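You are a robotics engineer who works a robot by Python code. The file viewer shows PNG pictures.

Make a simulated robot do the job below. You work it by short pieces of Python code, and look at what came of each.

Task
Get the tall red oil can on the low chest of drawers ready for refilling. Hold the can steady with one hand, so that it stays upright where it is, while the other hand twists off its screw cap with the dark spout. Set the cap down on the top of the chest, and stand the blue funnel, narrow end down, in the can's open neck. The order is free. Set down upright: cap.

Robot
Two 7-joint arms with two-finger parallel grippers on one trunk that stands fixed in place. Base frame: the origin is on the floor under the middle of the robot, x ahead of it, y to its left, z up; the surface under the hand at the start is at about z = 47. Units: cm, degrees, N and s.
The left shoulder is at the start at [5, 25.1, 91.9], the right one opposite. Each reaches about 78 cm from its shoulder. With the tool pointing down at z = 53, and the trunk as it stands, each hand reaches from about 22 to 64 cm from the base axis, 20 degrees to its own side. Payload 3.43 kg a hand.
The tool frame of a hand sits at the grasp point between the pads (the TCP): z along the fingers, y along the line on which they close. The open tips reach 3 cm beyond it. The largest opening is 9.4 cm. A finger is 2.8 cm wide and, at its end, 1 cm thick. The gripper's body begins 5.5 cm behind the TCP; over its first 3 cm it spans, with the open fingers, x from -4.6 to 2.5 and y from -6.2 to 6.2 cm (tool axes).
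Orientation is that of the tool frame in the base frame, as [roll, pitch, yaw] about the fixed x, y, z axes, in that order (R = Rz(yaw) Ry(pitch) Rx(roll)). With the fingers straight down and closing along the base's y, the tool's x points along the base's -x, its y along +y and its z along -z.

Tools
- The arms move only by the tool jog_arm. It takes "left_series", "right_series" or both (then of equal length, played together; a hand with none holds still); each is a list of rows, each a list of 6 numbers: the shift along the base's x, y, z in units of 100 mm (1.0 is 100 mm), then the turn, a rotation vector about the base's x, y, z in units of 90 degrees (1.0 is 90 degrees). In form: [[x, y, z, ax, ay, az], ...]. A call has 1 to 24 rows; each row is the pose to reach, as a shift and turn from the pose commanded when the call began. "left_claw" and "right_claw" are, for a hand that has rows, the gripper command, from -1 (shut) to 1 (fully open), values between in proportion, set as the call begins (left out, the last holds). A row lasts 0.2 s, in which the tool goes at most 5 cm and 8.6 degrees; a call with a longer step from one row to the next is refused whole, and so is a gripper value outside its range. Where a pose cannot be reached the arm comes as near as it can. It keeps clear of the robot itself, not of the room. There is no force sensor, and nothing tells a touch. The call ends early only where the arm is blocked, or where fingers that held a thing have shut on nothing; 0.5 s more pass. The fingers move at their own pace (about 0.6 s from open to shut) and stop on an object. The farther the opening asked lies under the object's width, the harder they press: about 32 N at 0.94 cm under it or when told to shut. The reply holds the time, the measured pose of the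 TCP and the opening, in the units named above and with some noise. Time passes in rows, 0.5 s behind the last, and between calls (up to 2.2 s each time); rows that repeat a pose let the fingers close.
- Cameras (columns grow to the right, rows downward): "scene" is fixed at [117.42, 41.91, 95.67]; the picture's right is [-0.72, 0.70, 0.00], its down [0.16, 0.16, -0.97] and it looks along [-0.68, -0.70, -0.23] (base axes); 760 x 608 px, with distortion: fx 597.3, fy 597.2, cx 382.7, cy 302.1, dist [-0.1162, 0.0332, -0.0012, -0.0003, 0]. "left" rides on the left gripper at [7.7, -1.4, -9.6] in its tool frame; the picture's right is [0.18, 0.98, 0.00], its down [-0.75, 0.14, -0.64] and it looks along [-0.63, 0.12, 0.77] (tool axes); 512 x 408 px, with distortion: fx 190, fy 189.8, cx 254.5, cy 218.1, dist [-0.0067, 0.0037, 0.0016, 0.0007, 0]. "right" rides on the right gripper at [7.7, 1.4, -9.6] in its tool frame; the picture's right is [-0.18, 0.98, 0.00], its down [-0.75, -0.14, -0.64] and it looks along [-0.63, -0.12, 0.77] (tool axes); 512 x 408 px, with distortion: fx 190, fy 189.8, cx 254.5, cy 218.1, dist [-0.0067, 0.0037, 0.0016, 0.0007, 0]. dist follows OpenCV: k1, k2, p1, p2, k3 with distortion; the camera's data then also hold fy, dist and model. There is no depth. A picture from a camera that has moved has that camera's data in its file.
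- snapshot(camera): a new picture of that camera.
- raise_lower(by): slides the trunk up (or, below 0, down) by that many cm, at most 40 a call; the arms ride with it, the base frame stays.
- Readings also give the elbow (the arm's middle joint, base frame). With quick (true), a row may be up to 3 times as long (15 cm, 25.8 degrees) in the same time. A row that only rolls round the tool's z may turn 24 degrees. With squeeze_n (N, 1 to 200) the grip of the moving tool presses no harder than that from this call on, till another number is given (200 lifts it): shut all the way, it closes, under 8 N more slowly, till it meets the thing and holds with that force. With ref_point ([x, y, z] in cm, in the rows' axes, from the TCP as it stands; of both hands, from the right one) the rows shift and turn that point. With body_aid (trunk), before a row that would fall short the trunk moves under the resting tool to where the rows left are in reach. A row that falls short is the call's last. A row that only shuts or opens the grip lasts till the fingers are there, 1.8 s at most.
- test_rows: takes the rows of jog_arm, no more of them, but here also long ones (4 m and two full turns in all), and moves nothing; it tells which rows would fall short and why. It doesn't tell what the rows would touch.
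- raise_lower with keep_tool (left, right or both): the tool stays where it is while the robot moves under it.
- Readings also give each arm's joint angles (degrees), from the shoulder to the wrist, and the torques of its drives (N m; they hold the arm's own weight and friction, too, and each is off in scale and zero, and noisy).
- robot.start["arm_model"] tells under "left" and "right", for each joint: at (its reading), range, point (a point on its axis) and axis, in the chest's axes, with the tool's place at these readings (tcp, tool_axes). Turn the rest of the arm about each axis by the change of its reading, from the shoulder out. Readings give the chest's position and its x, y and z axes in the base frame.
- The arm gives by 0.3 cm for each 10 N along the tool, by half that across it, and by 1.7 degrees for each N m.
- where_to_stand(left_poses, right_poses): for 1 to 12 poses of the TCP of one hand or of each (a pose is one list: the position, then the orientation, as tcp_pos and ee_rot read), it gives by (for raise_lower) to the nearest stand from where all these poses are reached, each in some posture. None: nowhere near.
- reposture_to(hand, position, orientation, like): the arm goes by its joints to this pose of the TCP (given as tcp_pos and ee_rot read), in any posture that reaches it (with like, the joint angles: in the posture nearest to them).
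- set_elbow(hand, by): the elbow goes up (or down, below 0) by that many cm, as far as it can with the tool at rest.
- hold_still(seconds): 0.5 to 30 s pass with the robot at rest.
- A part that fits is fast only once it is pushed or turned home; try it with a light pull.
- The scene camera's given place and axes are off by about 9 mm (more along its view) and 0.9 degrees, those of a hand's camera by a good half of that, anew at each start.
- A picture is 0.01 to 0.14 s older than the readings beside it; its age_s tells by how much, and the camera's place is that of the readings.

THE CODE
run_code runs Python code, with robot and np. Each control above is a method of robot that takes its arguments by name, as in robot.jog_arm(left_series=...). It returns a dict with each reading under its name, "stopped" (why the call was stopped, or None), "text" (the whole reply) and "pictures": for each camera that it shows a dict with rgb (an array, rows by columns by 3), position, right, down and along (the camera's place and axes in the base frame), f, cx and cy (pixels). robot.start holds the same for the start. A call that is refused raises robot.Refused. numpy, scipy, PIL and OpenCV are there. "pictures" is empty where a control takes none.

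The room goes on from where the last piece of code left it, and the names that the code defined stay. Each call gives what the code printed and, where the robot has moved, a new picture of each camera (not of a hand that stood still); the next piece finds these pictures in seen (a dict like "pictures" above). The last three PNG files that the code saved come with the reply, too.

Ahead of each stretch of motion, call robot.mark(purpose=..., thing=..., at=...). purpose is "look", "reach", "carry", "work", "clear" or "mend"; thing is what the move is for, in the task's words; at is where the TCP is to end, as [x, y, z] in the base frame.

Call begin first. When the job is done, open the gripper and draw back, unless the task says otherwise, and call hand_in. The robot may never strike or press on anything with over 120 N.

Request:
begin()

```text
The code runs in /workdir/runs/start0.
t: 0.0
left_tcp_pos: [46.6, 0.84, 95.51]
left_ee_rot: [180.0, 0.0, -179.9]
left_grip_width: 9.4
left_joint angles: [108.9, -0.5, -71.5, 57.6, 97.2, -115.2, 62.9]
left_joint torques: [13.89, 1.09, 5.14, -1.5, -0.04, 0.02, -0.09]
left_elbow: [32.9, 22.88, 102.16]
right_tcp_pos: [45.16, -31.87, 104.91]
right_ee_rot: [180.0, 0.0, 179.8]
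right_grip_width: 9.39
right_joint angles: [140.8, 36.6, -113.8, 63.7, -57.7, 115.2, -154.1]
right_joint torques: [10.05, -3.26, 3.94, -2.47, 0.13, 0.1, -0.08]
right_elbow: [21.65, -41.56, 110.48]
trunk travel left (down, up): [-13.4, 29.8]
chest position: [0.02, 0.02, 91.77]
chest axes: [[1.0, 0.0, 0.0], [0.0, 1.0, 0.0], [0.0, 0.0, 1.0]]
at 0 s; pictures: scene, right, left
```

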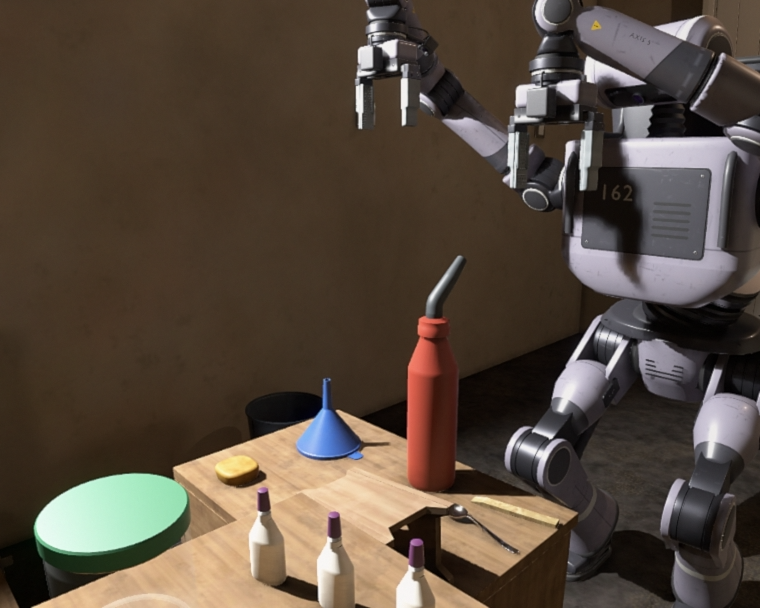

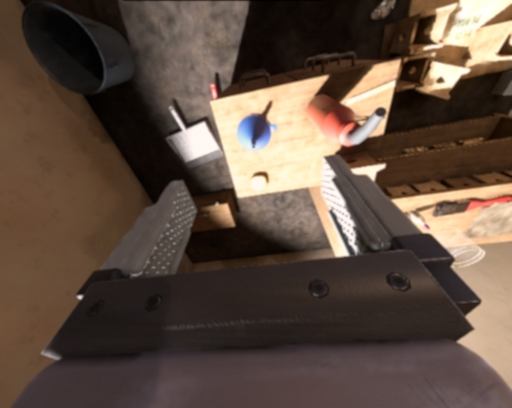

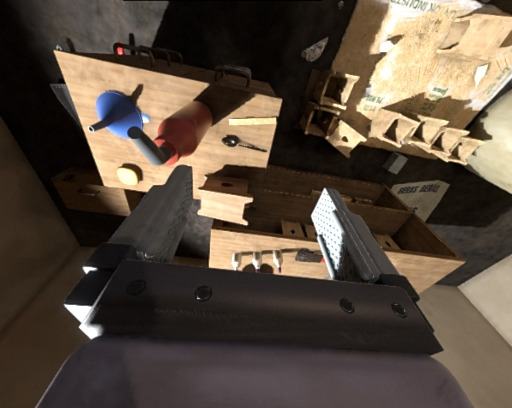

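```python
import cv2, json
from PIL import Image
S=robot.start
print(S.keys())
for k,v in S['pictures'].items():
    print(k,{a:(b if a!='rgb' else b.shape) for a,b in v.items()})
print(json.dumps(S['arm_model'],default=lambda o:np.array(o).tolist()))
def save(p,name,box=None,s=3):
    im=Image.fromarray(p['rgb'])
    if box: im=im.crop(box)
    im=im.resize((int(im.width*s),int(im.height*s)),Image.BICUBIC); im.save(name)
P0=S['pictures']
save(P0['scene'],'a.png',(160,240,600,608),2.6)
save(P0['left'],'b.png',(40,30,300,240),4)
save(P0['right'],'c.png',(190,40,420,220),4)
```

```text
dict_keys(['stopped', 'text', 't', 'left_tcp_pos', 'left_ee_rot', 'left_grip_width', 'left_joint angles', 'left_joint torques', 'left_elbow', 'right_tcp_pos', 'right_ee_rot', 'right_grip_width', 'right_joint angles', 'right_joint torques', 'right_elbow', 'trunk travel left (down, up)', 'chest position', 'chest axes', 'pictures', 'arm_model'])
scene {'position': array([117.42,  41.91,  95.67]), 'right': array([-0.7184,  0.6957,  0.    ]), 'down': array([ 0.1594,  0.1646, -0.9734]), 'along': array([-0.6771, -0.6993, -0.2292]), 'f': 597.3, 'cx': 382.7, 'cy': 302.1, 'fy': 597.2, 'dist': array([-0.1162,  0.0332, -0.0012, -0.0003,  0.    ]), 'model': 'radial', 'age_s': 0.044, 'rgb': (608, 760, 3)}
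right {'position': array([ 37.51, -30.45, 114.43]), 'right': array([1.859e-01, 9.826e-01, 1.000e-04]), 'down': array([ 0.7537, -0.1426,  0.6416]), 'along': array([ 0.6305, -0.1193, -0.7671]), 'f': 190.0, 'cx': 254.5, 'cy': 218.1, 'fy': 189.8, 'dist': array([-0.0067,  0.0037,  0.0016,  0.0007,  0.    ]), 'model': 'radial', 'age_s': 0.021, 'rgb': (408, 512, 3)}
left {'position': array([ 38.96,  -0.65, 105.23]), 'right': array([-1.837e-01,  9.830e-01,  5.000e-04]), 'down': array([0.7532, 0.1405, 0.6426]), 'along': array([ 0.6316,  0.1184, -0.7662]), 'f': 190.0, 'cx': 254.5, 'cy': 218.1, 'fy': 189.8, 'dist': array([-0.0067,  0.0037,  0.0016,  0.0007,  0.    ]), 'model': 'radial', 'age_s': 0.026, 'rgb': (408, 512, 3)}
{"left": {"at": [108.9, -0.5, -71.5, 57.57, 97.25, -115.17, 62.87], "range": [[-66.0, 170.0], [-23.0, 147.0], [-147.0, 147.0], [2.0, 144.0], [-164.0, 164.0], [-115.0, 115.0], [-172.0, 172.0]], "point": [[5.0, 18.67, 0.0], [5.0, 25.11, 0.0], [13.45, 25.04, 2.89], [32.93, 22.96, 10.24], [38.46, 16.54, 14.38], [46.57, 0.77, 22.7], [46.57, 0.78, 17.2]], "axis": [[0.0, -1.0, 0.0], [-0.324, 0.0, 0.9461], [-0.946, 0.0087, -0.324], [0.3046, -0.3173, -0.8981], [-0.414, 0.8051, -0.4248], [-0.8894, -0.4571, 0.0003], [0.0005, -0.0003, 1.0]], "slides": [false, false, false, false, false, false, false], "tcp": [46.56, 0.78, 3.7], "tool_axes": [[-1.0, -0.0013, 0.0005], [-0.0013, 1.0, 0.0003], [-0.0005, 0.0003, -1.0]]}, "right": {"at": [140.8, 36.65, -113.84, 63.72, -57.73, 115.16, -154.14], "range": [[-66.0, 170.0], [-23.0, 147.0], [-147.0, 147.0], [2.0, 144.0], [-164.0, 164.0], [-115.0, 115.0], [-172.0, 172.0]], "point": [[5.0, -18.67, 0.0], [5.0, -25.11, 0.0], [9.53, -30.44, 5.55], [21.41, -41.41, 18.84], [29.24, -39.5, 23.73], [45.2, -31.79, 32.06], [45.2, -31.79, 26.56]],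 "axis": [[0.0, -1.0, 0.0], [0.775, 0.0, -0.632], [0.5071, -0.5969, 0.6218], [-0.5563, 0.3243, 0.7651], [0.8148, 0.3936, 0.4256], [-0.4349, 0.9005, -0.0002], [0.0005, 0.0001, -1.0]], "slides": [false, false, false, false, false, false, false], "tcp": [45.21, -31.79, 13.06], "tool_axes": [[-1.0, 0.0013, -0.0005], [0.0013, 1.0, 0.0001], [0.0005, 0.0001, -1.0]]}}
at 0 s; pictures: a.png, b.png, c.png
```

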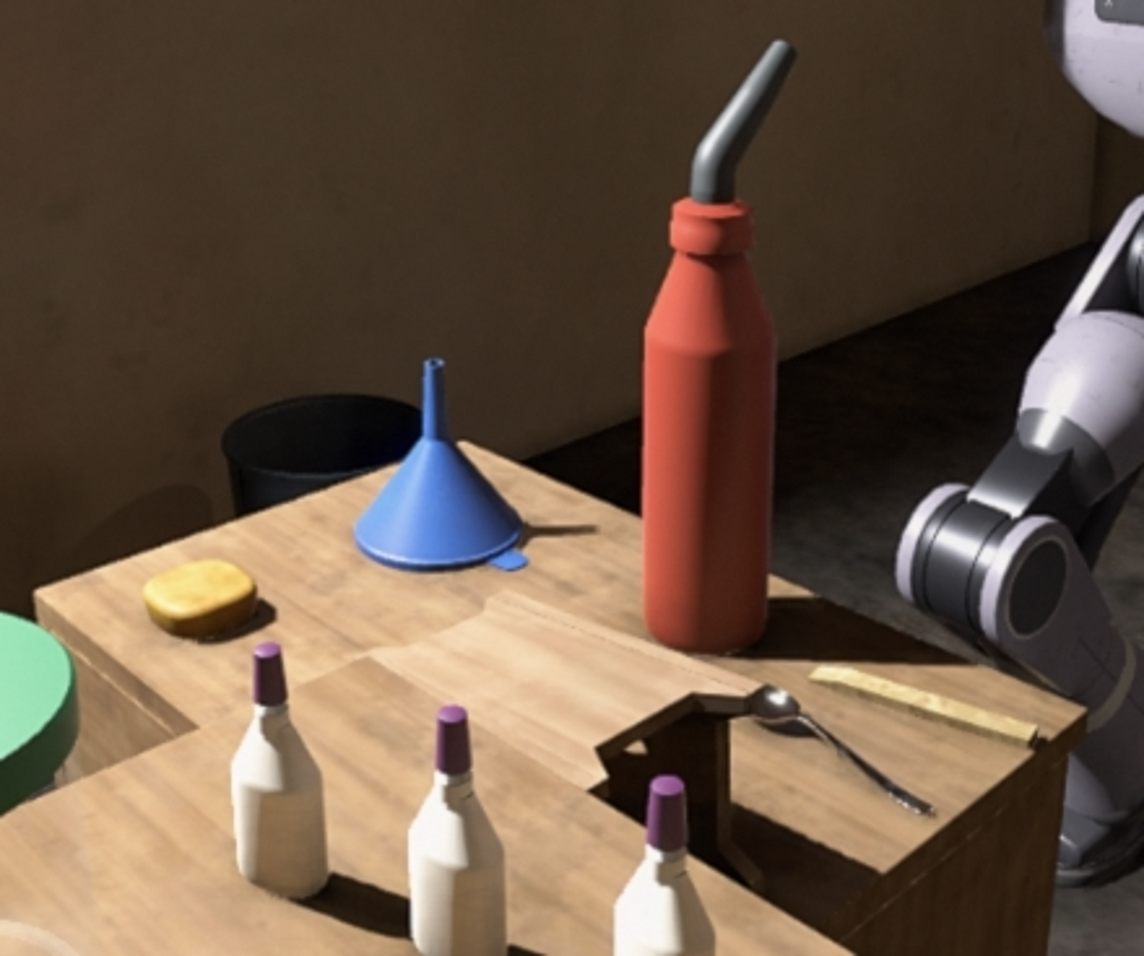

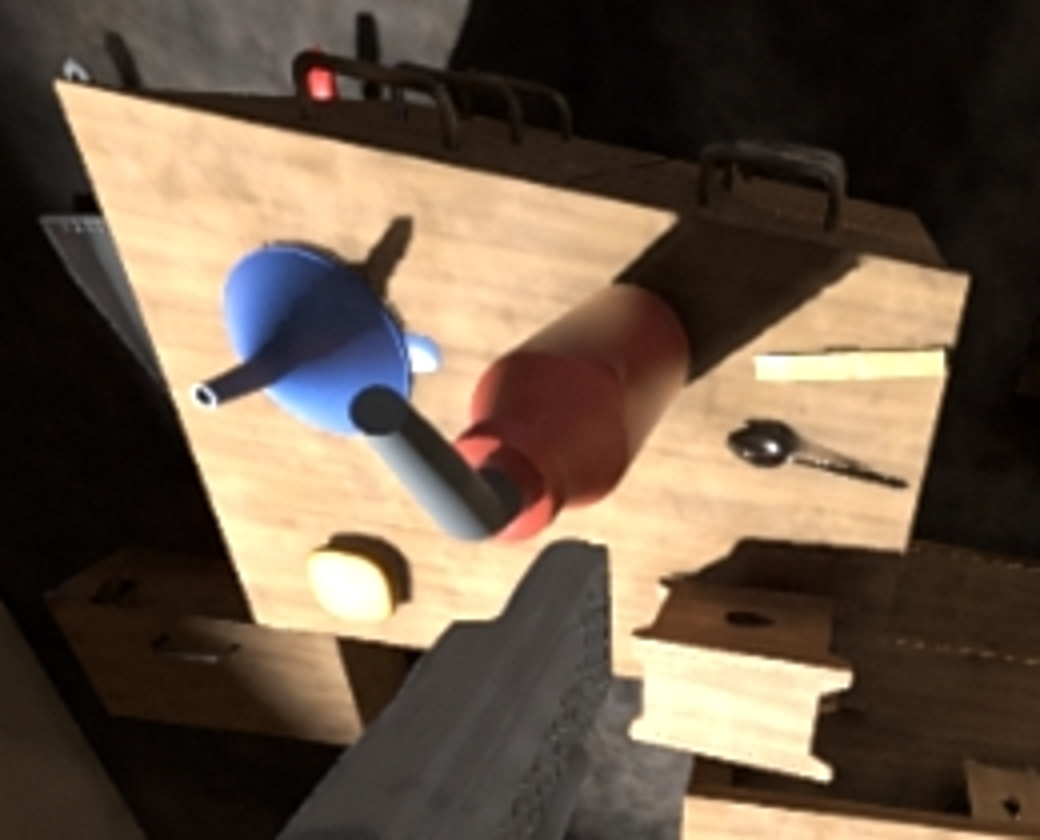

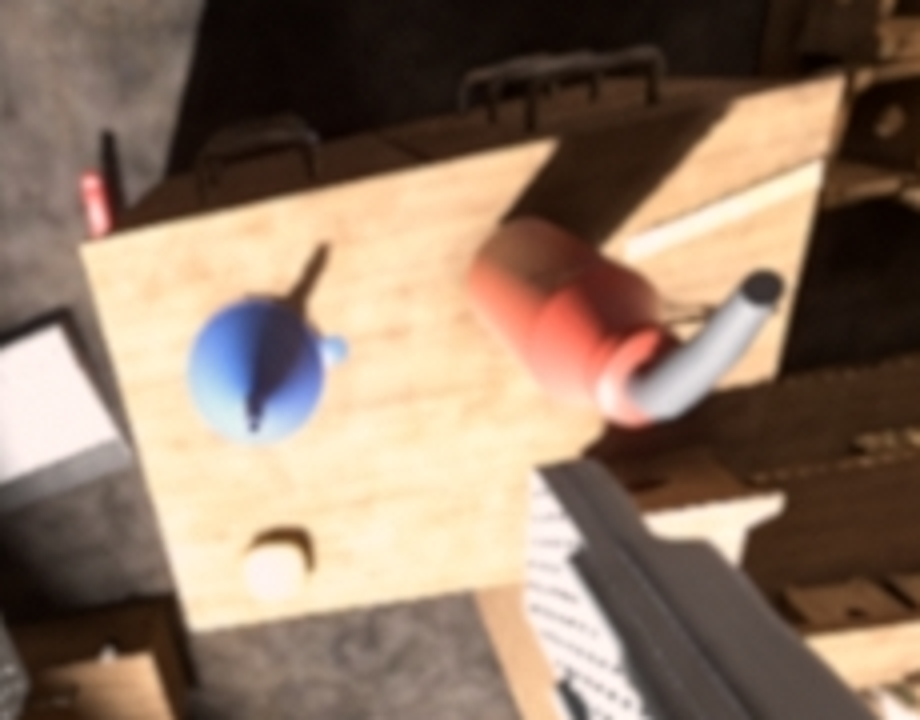

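```python
from scipy.spatial.transform import Rotation as Rot
from scipy.optimize import least_squares
np.set_printoptions(precision=2,suppress=True,linewidth=160)
def KK(p): return np.array([[p['f'],0,p['cx']],[0,p['fy'],p['cy']],[0,0,1.]])
def RR(p): return np.array([p['right'],p['down'],p['along']],float)
def ray(p,uv):
    n=cv2.undistortPoints(np.array([[uv]],float),KK(p),np.array(p['dist'],float))[0,0]
    d=RR(p).T@np.array([n[0],n[1],1]); return np.array(p['position'],float),d/np.linalg.norm(d)
def proj(p,X):
    X=np.atleast_2d(np.array(X,float)); c=(X-p['position'])@RR(p).T
    return cv2.projectPoints(c,np.zeros(3),np.zeros(3),KK(p),np.array(p['dist'],float))[0][:,0]
def tri(obs):
    A=np.zeros((3,3));b=np.zeros(3);rs=[ray(p,uv) for p,uv in obs]
    for o,d in rs:
        M=np.eye(3)-np.outer(d,d);A+=M;b+=M@o
    X=np.linalg.solve(A,b)
    return X,np.array([np.linalg.norm(np.cross(X-o,d)) for o,d in rs])
def onz(p,uv,z):
    o,d=ray(p,uv); return o+d*(z-o[2])/d[2]
def un(uv,off,s): return ((uv[0]+.5)/s-.5+off[0],(uv[1]+.5)/s-.5+off[1])
sc=lambda *uv:un(uv,(160,240),2.6); lf=lambda *uv:un(uv,(40,30),4); rt=lambda *uv:un(uv,(190,40),4)
pts={'spout':(sc(785,46),lf(378,410),rt(762,288)),'ftip':(sc(433,362),lf(204,394),rt(254,424)),
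'c1':(sc(463,441),lf(55,81),rt(81,246)),'c2':(sc(1086,711),lf(968,276),rt(843,74)),'c3':(sc(35,593),lf(256,623),rt(192,630)),
'tab':(sc(510,561),lf(424,353),rt(335,350)),'soap':(sc(200,590),lf(350,582),rt(274,570))}
for k,v in pts.items():
    print(k,*tri([(P0['scene'],v[0]),(P0['left'],v[1]),(P0['right'],v[2])]),'hands only',*tri([(P0['left'],v[1]),(P0['right'],v[2])]))
save(P0['scene'],'a.png',(390,245,490,385),7)
save(P0['scene'],'b.png',(280,365,390,475),8)
save(P0['scene'],'c.png',(330,0,630,220),3.5)
```

```text
spout [ 47.46 -13.05  81.93] [0.28 0.38 0.56] hands only [ 47.26 -12.95  82.38] [0.41 0.41]
ftip [ 56.76 -34.59  59.26] [0.16 0.62 0.7 ] hands only [ 56.41 -34.27  60.11] [0.6 0.6]
c1 [ 45.1  -46.05  46.63] [0.24 0.76 0.69] hands only [ 44.92 -45.41  48.2 ] [0.62 0.62]
c2 [45.    8.03 46.92] [0.38 0.43 0.77] hands only [44.69  7.52 48.84] [0.46 0.46]
c3 [ 81.11 -46.01  46.69] [0.28 0.81 0.6 ] hands only [ 80.4  -45.58  47.88] [0.65 0.65]
tab [ 56.13 -27.79  46.98] [0.19 0.58 0.7 ] hands only [ 55.7  -27.51  48.25] [0.56 0.56]
soap [ 74.58 -36.05  48.44] [0.13 0.59 0.55] hands only [ 74.03 -35.78  49.38] [0.52 0.52]
at 0 s; pictures: a.png, b.png, c.png
```

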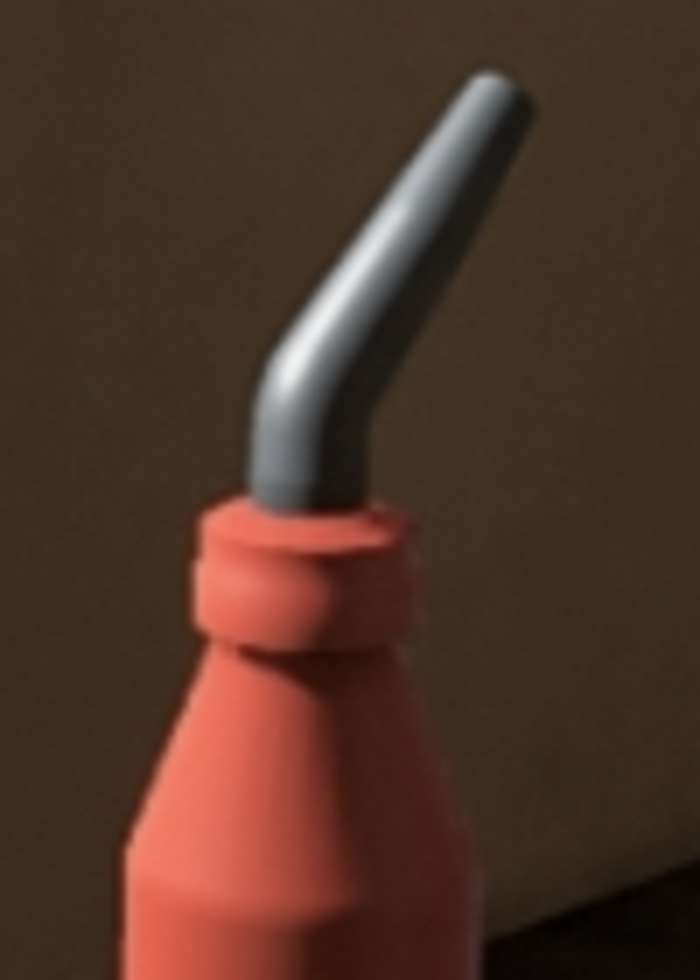

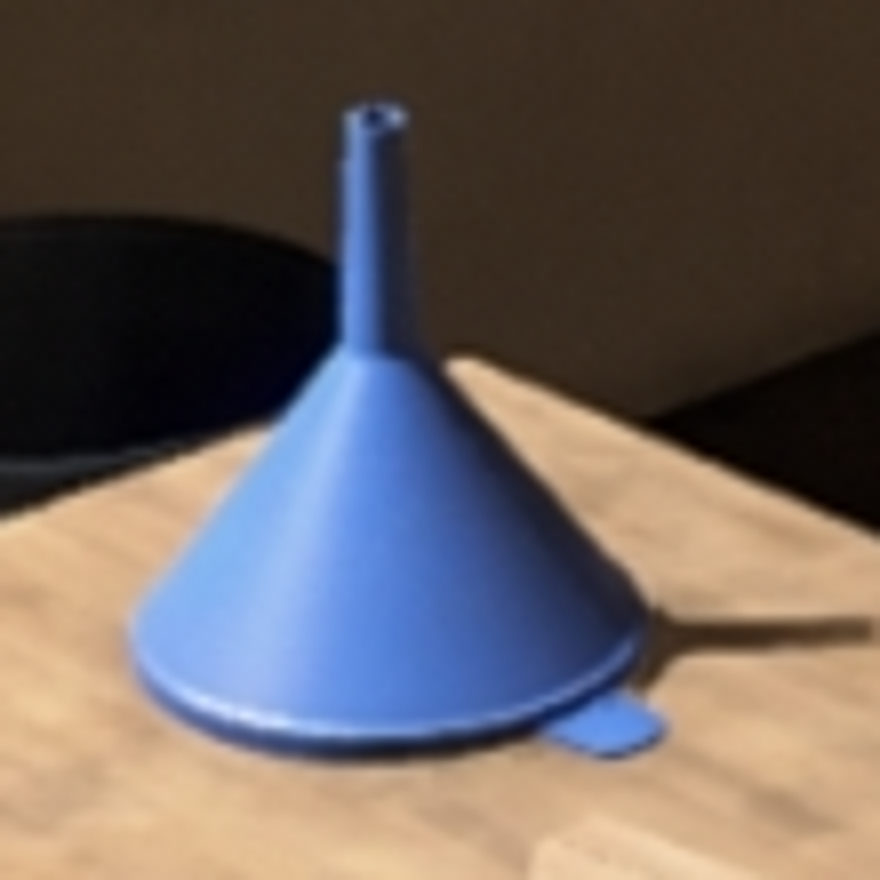

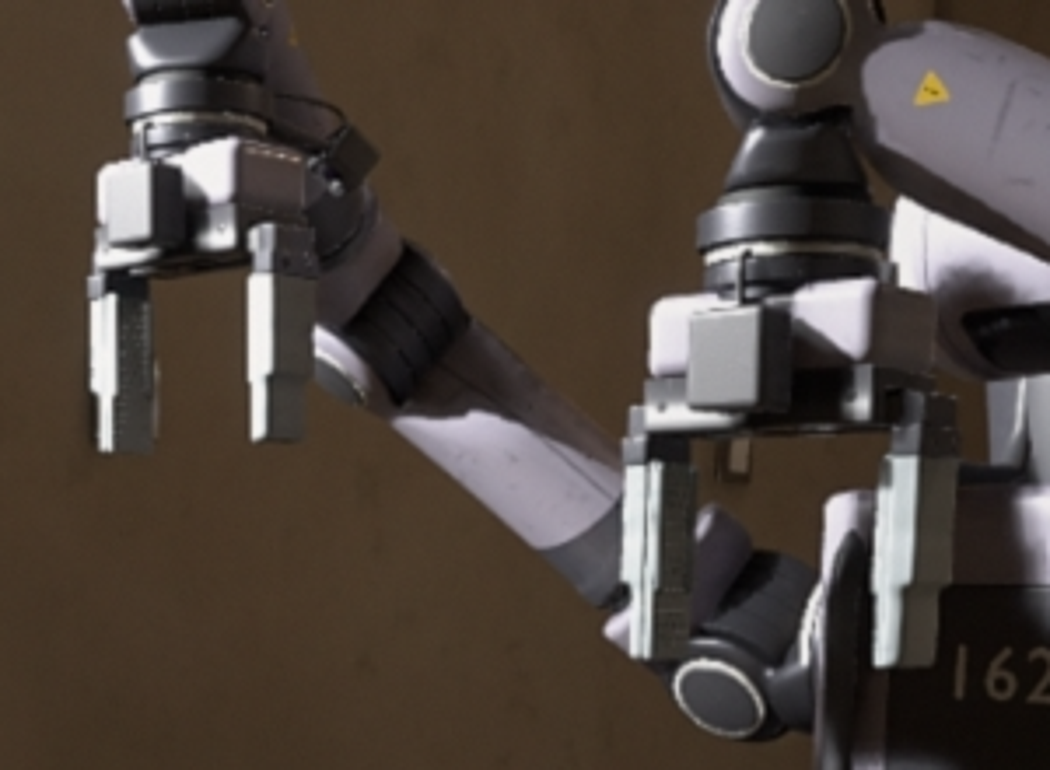

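```python
sa=lambda *uv:un(uv,(390,245),7); sb=lambda *uv:un(uv,(280,365),8); scc=lambda *uv:un(uv,(330,0),3.5)
print('captop',*tri([(P0['scene'],sa(307,522)),(P0['left'],lf(497,487)),(P0['right'],rt(642,383))]))
print('base',onz(P0['scene'],sc(705,622),47),onz(P0['left'],lf(625,350),47),onz(P0['right'],rt(525,272),47))
def pose(r,h): return np.array(r[h+'_tcp_pos'],float),Rot.from_euler('xyz',r[h+'_ee_rot'],degrees=True).as_matrix()
for h in('left','right'):
    p,R=pose(S,h)
    for sy in(-1,1):
        X=[p+R@np.array([sx*1.0,sy*yy,3]) for sx in(-1,1) for yy in (4.7,5.7)]
        print(h,sy,((proj(P0['scene'],X)-(330,0)+.5)*3.5).round().tolist())
def atax(p,uv,xy):
    o,d=ray(p,uv); t=((np.array(xy)-o[:2])@d[:2])/(d[:2]@d[:2]); X=o+t*d
    n=np.array([-d[1],d[0]]);n/=np.linalg.norm(n)
    return round(float((X[:2]-xy)@n),2),round(float(X[2]),2)
ax=np.array([52.2,-14])
for n,uv in dict(capTL=sa(198,525),capTR=sa(416,525),capBL=sa(193,622),capBR=sa(421,622),shL=sa(124,860),shR=sa(481,870),spL=sa(250,490),spR=sa(369,490),bend=sa(313,400),bL=sc(644,622),bR=sc(768,622)).items(): print(n,atax(P0['scene'],uv,ax))
fx=np.array([56.7,-34.6])
for n,uv in dict(tL=sb(344,118),tR=sb(408,118),nL=sb(338,345),nR=sb(422,345),rL=sb(130,645),rR=sb(652,630)).items(): print(n,atax(P0['scene'],uv,fx))
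```

```text
captop [ 53.29 -13.42  73.33] [0.19 0.23 0.36]
base [ 53.15 -13.51  47.  ] [ 53.95 -14.37  47.  ] [ 52.55 -12.25  47.  ]
left -1 [[660.0, 656.0], [638.0, 655.0], [688.0, 655.0], [667.0, 654.0]]
left 1 [[882.0, 666.0], [908.0, 667.0], [908.0, 664.0], [934.0, 666.0]]
right -1 [[117.0, 441.0], [103.0, 442.0], [147.0, 443.0], [133.0, 444.0]]
right 1 [[254.0, 432.0], [270.0, 431.0], [284.0, 434.0], [300.0, 433.0]]
capTL (2.75, 72.82)
capTR (-1.86, 72.92)
capBL (2.82, 70.68)
capBR (-2.03, 70.79)
shL (4.24, 65.31)
shR (-3.47, 65.29)
spL (1.66, 73.6)
spR (-0.85, 73.65)
bend (0.37, 75.58)
bL (4.01, 46.33)
bR (-3.61, 46.67)
tL (0.8, 59.08)
tR (-0.58, 59.03)
nL (1.07, 53.8)
nR (-0.76, 53.72)
rL (5.88, 46.92)
rR (-5.74, 46.77)
at 0 s; pictures: none, as the robot has not moved
```

```python
def adj(p,d):
    q=dict(p); R=RR(p); R2=Rot.from_rotvec(np.radians(d[3:])).as_matrix()@R
    q['position']=np.array(p['position'])+R.T@d[:3]; q['right'],q['down'],q['along']=R2; return q
pts['captop']=(sa(307,522),lf(497,487),rt(642,383))
names=list(pts)
X0=np.array([tri([(P0[c],pts[k][i]) for i,c in enumerate(('scene','left','right'))])[0] for k in names])
tips=[]
for h,sy,uv in(('left',-1,scc(660,659)),('left',1,scc(906,667)),('right',-1,scc(125,451)),('right',1,scc(277,441))):
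    p,R=pose(S,h); tips.append((p+R@np.array([0,sy*5.2,3]),uv))
def res(x):
    D=x[:18].reshape(3,6);X=x[18:].reshape(-1,3);r=[]
    for i,c in enumerate(('scene','left','right')):
        q=adj(P0[c],D[i]); r+=list(((proj(q,X)-np.array([pts[k][i] for k in names]))/0.6).ravel())
        s=1 if i==0 else .55
        r+=list(D[i,:3]/(0.55*s*np.array([1,1,1.5])))+list(D[i,3:]/(0.55*s))
    q=adj(P0['scene'],D[0])
    for Xt,uv in tips: r+=list((proj(q,Xt)[0]-uv)/0.7)
    z=[X[names.index(k),2] for k in('c1','c2','c3')]; r+=[(z[0]-z[1])/.03,(z[0]-z[2])/.03]
    return np.array(r)
o=least_squares(res,np.r_[np.zeros(18),X0.ravel()]); D=o.x[:18].reshape(3,6); print(o.cost,D)
for k,X in zip(names,o.x[18:].reshape(-1,3)): print(k,X)
CAL=dict(zip(('scene','left','right'),D))
qs=adj(P0['scene'],CAL['scene']); ax=o.x[18:].reshape(-1,3)[-1,:2]
for n,uv in dict(capTL=sa(198,525),capTR=sa(416,525),capBL=sa(193,622),capBR=sa(421,622),shL=sa(124,860),shR=sa(481,870),spL=sa(250,490),spR=sa(369,490),bend=sa(313,400),bL=sc(644,622),bR=sc(768,622)).items(): print(n,atax(qs,uv,ax))
AM=S['arm_model']
def fk(h,q,chest=np.array([0,0,91.8]),full=False):
    m=AM[h];R=np.eye(3);t=np.zeros(3);J=[]
    for i in range(7):
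        a=np.array(m['axis'][i],float);a/=np.linalg.norm(a);p=np.array(m['point'][i],float)
        J.append(R@p+t+chest)
        Ri=Rot.from_rotvec(a*np.radians(q[i]-m['at'][i])).as_matrix()
        t=t+R@(p-Ri@p);R=R@Ri
    out=(R@np.array(m['tcp'])+t+chest,R@np.array(m['tool_axes']).T)
    return out+(np.array(J),) if full else out
def ik(h,p,R,q0,chest=np.array([0,0,91.8]),w=0.003):
    rg=np.array(AM[h]['range'],float);q0=np.clip(q0,rg[:,0]+.01,rg[:,1]-.01)
    def f(q):
        a,B=fk(h,q,chest);return np.r_[a-p,np.degrees(Rot.from_matrix(B@R.T).as_rotvec())*.5,w*(q-q0)]
    o=least_squares(f,q0,bounds=(rg[:,0],rg[:,1]));return o.x,np.linalg.norm(o.fun[:6])
def Rz(a): return Rot.from_euler('z',a,degrees=True).as_matrix()
def Ry(a): return Rot.from_euler('y',a,degrees=True).as_matrix()
DOWN=np.diag([-1.,1,-1])
def Rside(head,tilt,camup=False):
    R=Rz(head)@Ry(-(90-tilt))@DOWN
    return R@Rz(180) if camup else R
def Rtop(yaw,lean): return Rz(yaw)@Ry(lean)@DOWN   # yaw from default; lean>0: wrist leans to the tool's -x
print(Rside(-55,12),Rtop(0,15))
```

```text
9.804622069816874 [[ 0.07  0.16 -0.37 -0.24  0.11 -0.23]
 [-0.26 -0.2  -0.01 -0.08 -0.03 -0.35]
 [-0.    0.18  0.51  0.37  0.3   0.25]]
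spout [ 47.53 -13.33  81.96]
ftip [ 56.87 -34.91  59.35]
c1 [ 45.21 -46.38  46.69]
c2 [45.21  7.7  46.69]
c3 [ 81.19 -46.43  46.69]
tab [ 56.26 -28.18  46.98]
soap [ 74.67 -36.47  48.45]
captop [ 53.32 -13.76  73.34]
capTL (2.26, 73.28)
capTR (-2.31, 73.35)
capBL (2.35, 71.15)
capBR (-2.46, 71.24)
shL (3.78, 65.83)
shR (-3.87, 65.79)
spL (1.18, 74.04)
spR (-1.31, 74.09)
bend (-0.11, 76.0)
bL (3.63, 47.06)
bR (-3.91, 47.36)
[[-0.12  0.82  0.56]
 [ 0.17  0.57 -0.8 ]
 [-0.98  0.   -0.21]] [[-0.97  0.   -0.26]
 [ 0.    1.    0.  ]
 [ 0.26  0.   -0.97]]
at 0 s; pictures: none, as the robot has not moved
```

```python
AX=np.array([53.3,-13.75]); ZT=46.8
def spoutpts(tip=np.array([47.53,-13.33,81.96])):
    b=np.r_[AX,76.0];L=[]
    for t in np.linspace(0,1,6): L.append(np.r_[AX,73.4+2.6*t,1.25])
    for t in np.linspace(0,1,20): L.append(np.r_[b+(tip-b)*t,1.25-.55*t])
    return np.array(L)
def boxd(P,lo,hi): return np.linalg.norm(np.maximum(np.maximum(lo-P,P-hi),0),axis=1)
def clear(p,R,w=4.7):
    s=spoutpts();P=(s[:,:3]-p)@R
    body=(boxd(P,np.array([-4.6,-6.2,-12]),np.array([2.5,6.2,-5.5]))-s[:,3]).min()
    Pa=P.copy();Pa[:,1]=abs(Pa[:,1])
    fin=(boxd(Pa,np.array([-1.4,w/2,-5.5]),np.array([1.4,6.2,3]))-s[:,3]).min()
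    cam=(np.linalg.norm(P-[7.7,1.4,-9.6],axis=1)-s[:,3]).min()
    return np.array([body,fin,cam])
for lean in(0,8,12,16):
    for yaw in(20,30,40,50):
        R=Rtop(yaw,lean);p=np.r_[AX,72.25]-R[:,2]*2.0
        q,e=ik('right',p,R,np.array([100,30,-100,50,-60,90,170.]))
        print(lean,yaw,clear(p,R),q,round(e,2))
for lean in (8,12):
  q=np.array([100,30,-100,50,-60,90,170.])
  for yaw in range(45,391,30):
    R=Rtop(yaw,lean);p=np.r_[AX,72.25]-R[:,2]*2.0
    q,e=ik('right',p,R,q);print(lean,yaw,q,round(e,2))
def rows(c,poses):
    return [list(np.r_[(p-c[0])/10,Rot.from_matrix(R@c[1].T).as_rotvec()/(np.pi/2)]) for p,R in poses]
cmd={h:pose(S,h) for h in('left','right')}
def cappose(yaw,lean=10,dz=0): R=Rtop(yaw,lean);return np.r_[AX,72.25+dz]-R[:,2]*2.0,R
path=[(cmd['right'][0]+(np.array([55,-13,88])-cmd['right'][0])*t,Rtop(-318*t,0)) for t in np.linspace(0,1,9)[1:]]
path+=[cappose(y) for y in np.arange(42,400,25)]
print(len(path),robot.test_rows(right_series=rows(cmd['right'],path))['text'])
```

```text
0 20 [-0.3   0.53  2.52] [ 113.7     5.74 -147.     53.63  -27.56   71.47  172.  ] 7.03
0 30 [-0.53  0.14  3.23] [ 117.9     6.09 -147.     63.    -30.89   66.27  172.  ] 3.73
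0 40 [-0.78 -0.28  4.11] [ 121.22    6.05 -147.     70.97  -34.99   61.42  172.  ] 0.55
0 50 [-0.9  -0.75  5.04] [ 115.07   13.71 -131.63   72.32  -53.4    67.87  172.  ] 0.01
8 20 [0.62 0.76 2.4 ] [  91.84  -12.54 -147.      2.    -33.19  103.58  172.  ] 5.19
8 30 [0.44 0.5  2.91] [ 113.      1.01 -147.     51.49  -30.97   78.45  172.  ] 2.96
8 40 [0.2 0.2 3.6] [ 117.34    1.7  -146.59   61.98  -34.93   72.31  172.  ] 0.01
8 50 [-0.15 -0.14  4.38] [ 109.35   10.23 -125.24   63.07  -58.5    80.77  172.  ] 0.0
12 20 [1.06 0.85 2.68] [  91.56  -12.72 -147.      2.    -33.75  105.97  172.  ] 4.04
12 30 [0.9  0.65 3.04] [ 109.91   -1.71 -147.     44.7   -31.46   84.9   172.  ] 2.46
12 40 [0.66 0.4  3.58] [ 114.      0.41 -144.18   56.09  -37.39   79.14  172.  ] 0.01
12 50 [0.33 0.12 4.23] [ 105.28    8.68 -119.61   57.85  -63.73   88.25  172.  ] 0.0
16 20 [1.48 0.93 3.15] [  91.23  -12.9  -147.      2.    -34.33  108.35  172.  ] 2.93
16 30 [1.33 0.78 3.36] [ 106.45   -4.51 -147.     37.34  -32.31   91.46  172.  ] 1.84
16 40 [1.11 0.58 3.73] [ 109.97   -0.76 -140.37   49.51  -41.49   86.51  172.  ] 0.01
16 50 [0.8  0.34 4.22] [  99.97    7.02 -110.89   52.11  -72.22   96.86  171.71] 0.0
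8 45 [ 114.26    5.81 -137.28   62.48  -45.76   75.57  172.  ] 0.01
8 75 [ 114.71    7.29 -134.39   66.85  -52.75   73.94  147.29] 0.0
8 105 [ 115.22   10.07 -131.55   72.36  -59.46   71.09  122.5 ] 0.0
8 135 [ 115.17   13.87 -128.62   77.55  -65.23   68.05   96.56] 0.0
8 165 [ 114.11   18.13 -125.34   81.15  -69.21   65.77   68.4 ] 0.0
8 195 [ 111.88   22.02 -121.43   82.34  -70.8    65.18   37.56] 0.0
8 225 [ 108.71   24.58 -116.95   80.84  -70.23   66.96    4.7 ] 0.0
8 255 [ 105.28   25.14 -112.49   77.    -68.7    71.11  -28.73] 0.0
8 285 [ 102.34   23.68 -108.83   71.7   -67.65   76.84  -61.47] 0.0
8 315 [ 100.28   20.89 -106.36   66.24  -67.95   82.84  -92.97] 0.0
8 345 [  99.15   17.83 -105.07   62.14  -69.76   87.76 -123.14] 0.0
8 375 [  98.81   15.58 -104.6    60.72  -72.77   90.7  -151.88] 0.0
12 45 [ 110.76    4.39 -133.67   56.91  -49.2    82.52  172.  ] 0.01
12 75 [ 112.39    5.79 -131.63   63.78  -56.77   79.18  148.65] 0.0
12 105 [ 114.06    9.04 -129.52   72.16  -64.3    74.2   125.6 ] 0.0
12 135 [ 114.96   13.72 -127.31   79.86  -70.91   68.86  101.16] 0.0
12 165 [ 114.45   19.18 -124.62   85.15  -75.24   64.31   73.53] 0.0
12 195 [ 112.14   24.37 -120.8    86.9   -75.96   62.02   41.63] 0.0
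12 225 [ 108.22   27.78 -115.64   84.7   -73.23   63.42    6.42] 0.0
12 255 [ 103.86   28.19 -110.22   79.04  -69.26   68.78  -29.34] 0.0
12 285 [ 100.33   25.55 -106.01   71.17  -66.54   76.74  -63.52] 0.0
12 315 [  98.16   20.93 -103.66   62.85  -66.27   85.13  -95.74] 0.0
12 345 [  97.21   15.99 -103.03   56.35  -68.38   91.85 -126.27] 0.0
12 375 [  97.24   12.46 -103.49   54.03  -72.15   95.5  -154.86] 0.0
23 right hand would fall short: row 5, 6, 7, 8, 9, 10, 11, 12, 13, 14, 15 (row 5: joint 6, 7 at its end (1 is at the shoulder); short by 1.3 cm and 126.0 degrees; another posture of the arm reaches the last pose; with body_aid the robot looks for a place from which the rows are in reach)
at 0 s; pictures: scene
```

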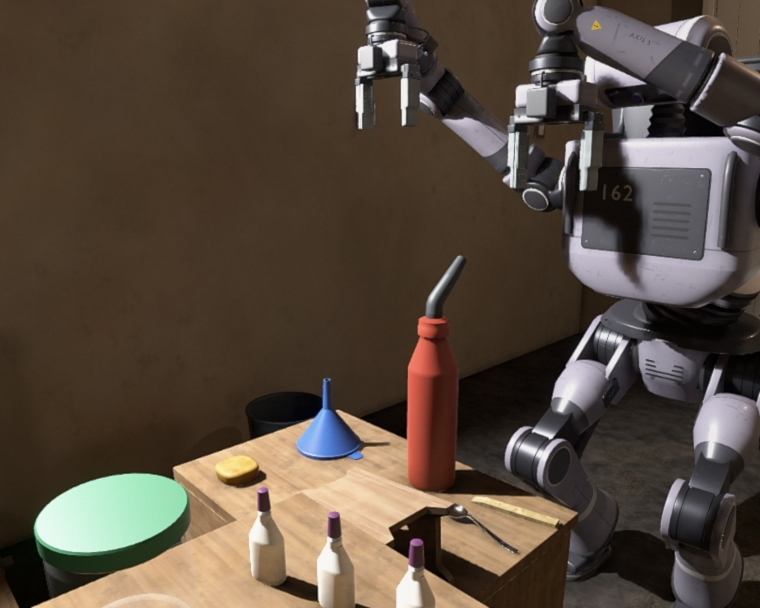

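```python
def rows(c,poses):
    out=[];prev=np.zeros(3)
    for p,R in poses:
        v=Rot.from_matrix(R@c[1].T).as_rotvec();n=np.linalg.norm(v)
        if n>1e-6: v=min((v/n*(n+k*2*np.pi) for k in(-1,0,1)),key=lambda w:np.linalg.norm(w-prev))
        prev=v;out.append([float(a) for a in np.r_[(p-c[0])/10,v/(np.pi/2)]])
    return out
ZTIP=71.55
def cappose(yaw,lean=16,dz=0): R=Rtop(yaw,lean);return np.r_[AX,ZTIP+dz]-R[:,2]*3.0,R
for lean in(14,16,18):
  for y0 in(45,50,55,60):
    e=cappose(y0,lean,10)[0]
    path=[(cmd['right'][0]+(e-cmd['right'][0])*t,Rtop((y0-360)*t,lean*t*t)) for t in [.15,.3,.45,.6,.75,.85,.93]]
    path+=[cappose(y0,lean,5)]+[cappose(y,lean) for y in y0+np.r_[0,8,18,30,45,65,90,120,150,180,210,240,270,300,325,345]]
    print(lean,y0,clear(*cappose(y0,lean)),robot.test_rows(right_series=rows(cmd['right'],path))['text'])
RL=Rside(-55,12);pg=np.r_[AX,58.5]
from scipy.spatial.transform import Slerp
def slerp(A,B,t): return Rot.from_rotvec(Rot.from_matrix(B@A.T).as_rotvec()*t).as_matrix()@A
def bez(P,t):
    P=[np.array(a,float) for a in P]
    while len(P)>1: P=[a+(b-a)*t for a,b in zip(P,P[1:])]
    return P[0]
pre=pg-RL[:,2]*13
pathL=[(bez([cmd['left'][0],[44,3,72],pre],t),slerp(cmd['left'][1],RL,t)) for t in np.linspace(0,1,13)[1:]]+[(pg,RL)]
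print(pre,robot.test_rows(left_series=rows(cmd['left'],pathL))['text'])
q=np.array(S['left_joint angles'])
for p,R in pathL:
    q,e=ik('left',p,R,q);print(q,round(e,2),fk('left',q,full=True)[2][[3,5]].ravel())
```

```text
14 45 [1.1  0.47 4.08] every row is in reach
14 50 [0.92 0.34 4.34] every row is in reach
14 55 [0.72 0.22 4.63] right hand would fall short: row 24 (row 24: joint 7 at its end (1 is at the shoulder); short by 0.2 cm and 6.0 degrees; another posture of the arm reaches the last pose; with body_aid the robot looks for a place from which the rows are in reach)
14 60 [0.48 0.07 4.93] right hand would fall short: row 24 (row 24: joint 7 at its end (1 is at the shoulder); short by 0.2 cm and 11.0 degrees; another posture of the arm reaches the last pose; with body_aid the robot looks for a place from which the rows are in reach)
16 45 [1.35 0.57 4.15] every row is in reach
16 50 [1.18 0.47 4.37] right hand would fall short: row 24 (row 24: joint 7 at its end (1 is at the shoulder); short by 0.0 cm and 3.0 degrees; another posture of the arm reaches the last pose; with body_aid the robot looks for a place from which the rows are in reach)
16 55 [0.98 0.35 4.62] right hand would fall short: row 24 (row 24: joint 7 at its end (1 is at the shoulder); short by 0.2 cm and 7.0 degrees; another posture of the arm reaches the last pose; with body_aid the robot looks for a place from which the rows are in reach)
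16 60 [0.76 0.22 4.88] right hand would fall short: row 24 (row 24: joint 7 at its end (1 is at the shoulder); short by 0.2 cm and 14.0 degrees; another posture of the arm reaches the last pose; with body_aid the robot looks for a place from which the rows are in reach)
18 45 [1.59 0.68 4.26] right hand would fall short: row 15, 16, 17, 18, 19, 20, 21, 22, 23, 24 (row 15: the arm would meet the other arm; short by 0.4 cm and 25.0 degrees; another posture of the arm reaches the last pose; with body_aid the robot looks for a place from which the rows are in reach)
18 50 [1.44 0.58 4.44] right hand would fall short: row 14, 15, 16, 17, 18, 19, 20, 21, 22, 23, 24 (row 14: the arm would meet the other arm; short by 0.1 cm and 3.0 degrees; another posture of the arm reaches the last pose; with body_aid the robot looks for a place from which the rows are in reach)
18 55 [1.25 0.48 4.64] right hand would fall short: row 14, 15, 16, 17, 18, 19, 20, 21, 22, 23, 24 (row 14: the arm would meet the other arm; short by 0.2 cm and 9.0 degrees; another posture of the arm reaches the last pose; with body_aid the robot looks for a place from which the rows are in reach)
18 60 [1.03 0.36 4.86] right hand would fall short: row 14, 15, 16, 17, 18, 19, 20, 21, 22, 23, 24 (row 14: the arm would meet the other arm; short by 0.2 cm and 14.0 degrees; another posture of the arm reaches the last pose; with body_aid the robot looks for a place from which the rows are in reach)
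[46.01 -3.33 61.2 ] every row is in reach
[ 103.39    6.67  -71.71   74.07   93.42 -107.34   65.82] 0.0 [ 33.82  26.69  99.31  44.26   2.23 110.55]
[ 98.42  12.25 -72.69  86.73  87.86 -99.76  66.96] 0.0 [ 34.08  29.57  96.71  42.09   3.61 106.51]
[ 93.67  16.97 -74.35  96.88  80.88 -92.25  67.27] 0.0 [ 33.93  31.96  94.2   40.12   4.97 102.39]
[ 88.96  21.06 -76.65 104.92  72.54 -84.7   67.15] 0.0 [33.47 33.99 91.75 38.38  6.28 98.21]
[ 84.12  24.58 -79.42 110.93  62.87 -77.06  66.79] 0.0 [32.77 35.7  89.31 36.9   7.51 93.98]
[ 78.98  27.53 -82.4  114.84  52.05 -69.26  66.28] 0.0 [31.85 37.11 86.84 35.71  8.64 89.72]
[ 73.41  29.87 -85.11 116.59  40.42 -61.16  65.67] 0.0 [30.73 38.21 84.32 34.82  9.65 85.47]
[ 67.39  31.5  -87.03 116.15  28.45 -52.59  65.08] 0.0 [29.43 38.96 81.75 34.26 10.5  81.23]
[ 60.88  32.29 -87.57 113.61  16.45 -43.43  64.69] 0.0 [27.95 39.32 79.12 34.02 11.17 77.05]
[ 53.7   32.05 -86.06 109.14   4.55 -33.58  64.51] 0.0 [26.26 39.21 76.36 34.12 11.64 72.95]
[ 45.48  30.45 -81.61 102.92  -6.98 -22.76  63.84] 0.0 [24.21 38.49 73.32 34.57 11.89 68.98]
[ 36.28  26.86 -73.65  95.07 -16.66 -10.3   60.61] 0.0 [21.68 36.85 70.04 35.34 11.89 65.16]
[ 51.14   1.95 -88.27  57.65 -84.78  -9.55 142.18] 0.04 [28.25 24.13 73.15 42.62  1.47 62.47]
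at 0 s; pictures: scene
```

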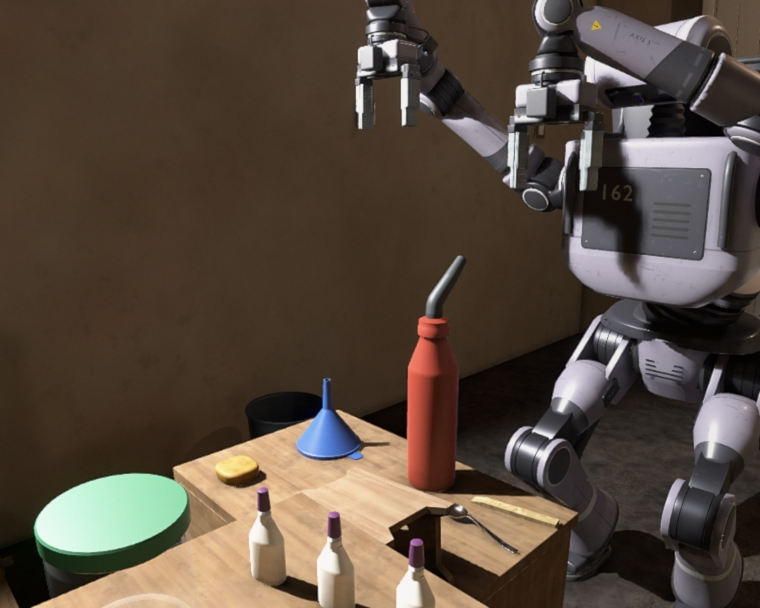

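```python
def ease(n,a=3):
    v=np.array([min(1,(i+.8)/a,(n-i-.2)/a) for i in range(n)]);return np.cumsum(v)/v.sum()
def steps(c,poses):
    L=[c]+list(poses)
    return max(np.linalg.norm(a[0]-b[0]) for a,b in zip(L,L[1:])),max(np.degrees(Rot.from_matrix(a[1]@b[1].T).magnitude()) for a,b in zip(L,L[1:]))
LOG=[]
def go(left=None,right=None,**kw):
    global last
    a={}
    if left is not None:a['left_series']=rows(cmd['left'],left)
    if right is not None:a['right_series']=rows(cmd['right'],right)
    r=robot.jog_arm(**a,**kw);last=r;LOG.append(r)
    for h,P in(('left',left),('right',right)):
        if P is not None:
            cmd[h]=P[-1];p,R=pose(r,h)
            print(h,'err',p-P[-1][0],np.degrees(Rot.from_matrix(R@P[-1][1].T).as_rotvec()))
    print(r['text']);return r
def test(left=None,right=None):
    a={}
    if left is not None:a['left_series']=rows(cmd['left'],left)
    if right is not None:a['right_series']=rows(cmd['right'],right)
    return robot.test_rows(**a)['text']
RL=Rside(-68,12);pg=np.r_[AX,58.5];pre=pg-RL[:,2]*15
T=ease(24,2)
pathL=[(bez([cmd['left'][0],[46,6,74],pre],t),slerp(cmd['left'][1],RL,t)) for t in ease(24,4)]
pathR=[(bez([cmd['right'][0],[51,-27,97],[53,-20,95]],t),Rtop(-180*t,0)) for t in T]
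print(steps(cmd['left'],pathL),steps(cmd['right'],pathR))
tx=test(pathL,pathR);print(tx)
if 'every row' in tx:
    robot.mark(purpose='reach',thing='red oil can',at=[float(a) for a in pg])
    r=go(pathL,pathR)
```

```text
(np.float64(1.9992537863906632), np.float64(4.846259250804666)) (np.float64(0.9339030633839284), np.float64(7.9646017699115434))
every row is in reach
left err [-0.11 -0.08 -0.12] [ 0.    0.25 -0.28]
right err [ 0.1   0.19 -0.06] [-0.   0.2  0.1]
t: 5.3
left_tcp_pos: [47.69, -0.23, 61.5]
left_ee_rot: [-178.9, 77.9, 112.8]
left_grip_width: 9.4
left_joint angles: [57.3, 32.3, -95.2, 87.2, 31.8, 12.1, 28.2]
left_joint torques: [11.44, -0.18, 6.7, 1.74, 0.01, 0.78, -0.14]
left_elbow: [26.93, 39.23, 77.45]
right_tcp_pos: [53.1, -19.81, 94.94]
right_ee_rot: [-180.0, 0.2, 0.1]
right_grip_width: 9.39
right_joint angles: [131.8, 17.0, -128.2, 57.6, -45.1, 94.9, 28.6]
right_joint torques: [12.68, -0.16, 3.36, -3.07, 0.12, 0.03, -0.1]
right_elbow: [27.36, -32.12, 109.92]
left joints allow a turn about the tool's z of: [280.0, -170.0]
right joints allow a turn about the tool's z of: [150.0, -210.0]
trunk travel left (down, up): [-13.4, 29.8]
chest position: [0.02, 0.02, 91.75]
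chest axes: [[1.0, 0.0, 0.0], [0.0, 1.0, 0.0], [0.0, 0.0, 1.0]]
at 5 s; pictures: scene, right, left
```

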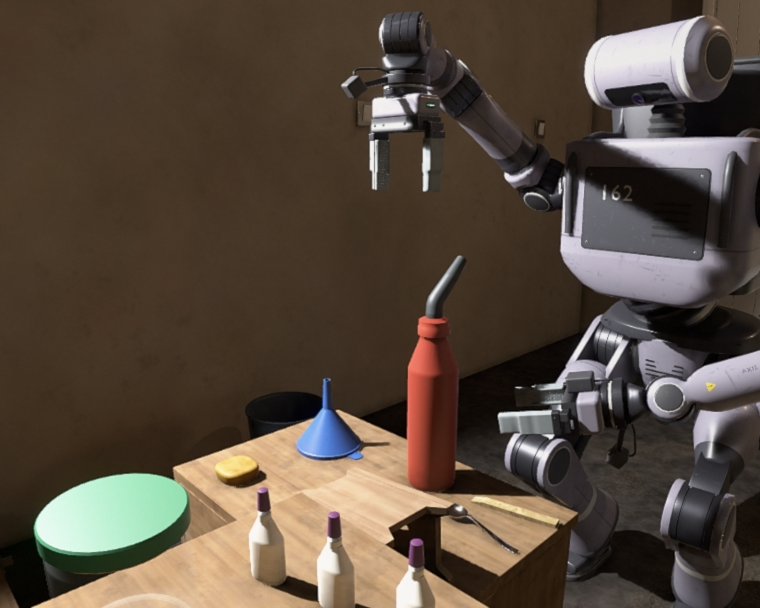

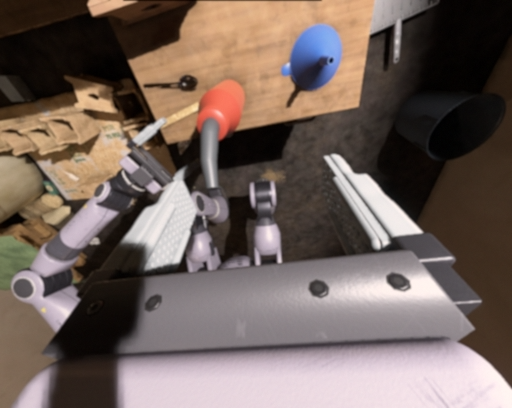

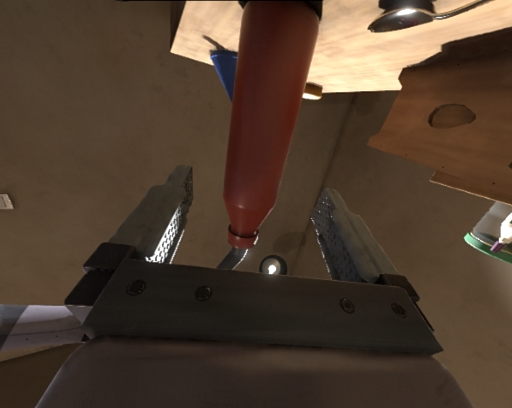

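```python
P1=dict(seen);r1=r
def circ(c,rad,z,n=48):
    a=np.linspace(0,2*np.pi,n);return np.c_[c[0]+rad*np.cos(a),c[1]+rad*np.sin(a),np.full(n,z)]
FX=np.array([56.87,-34.9])
def model():
    return [circ(AX,3.8,47.2),circ(AX,3.8,58.5),circ(AX,3.8,65.8),circ(AX,2.4,71.2),circ(AX,2.28,73.3),np.array([np.r_[AX,73.3],np.r_[AX,76],[47.53,-13.33,81.96]]),circ(FX,5.8,47.1),circ(FX,.7,59.35)]
def over(p,cam,name,box,s,L=None,gam=1):
    q=adj(p,CAL[cam]);im=np.array(Image.fromarray(p['rgb']).crop(box).resize((int((box[2]-box[0])*s),int((box[3]-box[1])*s)),Image.BICUBIC))
    im=(255*(im/255.)**gam).astype(np.uint8)
    for c in (model() if L is None else L):
        c=np.atleast_2d(c)
        if ((c-q['position'])@q['along']).min()<.5: continue
        u=(proj(q,c)-box[:2]+.5)*s-.5
        if abs(u).max()<1e4: cv2.polylines(im,[np.round(u).astype(np.int32)],False,(0,255,0),1,cv2.LINE_AA)
    Image.fromarray(im).save(name)
def fingers(r,h):
    p,R=pose(r,h);w=r[h+'_grip_width']/2
    return [p+np.array([[-1.4,s*w,0],[-1.4,s*w,3],[1.4,s*w,3],[1.4,s*(w+1),3],[-1.4,s*(w+1),3],[-1.4,s*w,3],[1.4,s*w,3],[1.4,s*w,0]])@R.T for s in(-1,1)]
over(P1['left'],'left','a.png',(150,0,360,290),4,model()+fingers(r,'left'),.7)
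over(P1['right'],'right','b.png',(130,10,380,230),4,model()+fingers(r,'right')+fingers(r,'left'))
over(P1['scene'],'scene','c.png',(280,150,580,510),3.3,model()+fingers(r,'right')+fingers(r,'left'))
```

```text
at 5 s; pictures: a.png, b.png, c.png
```

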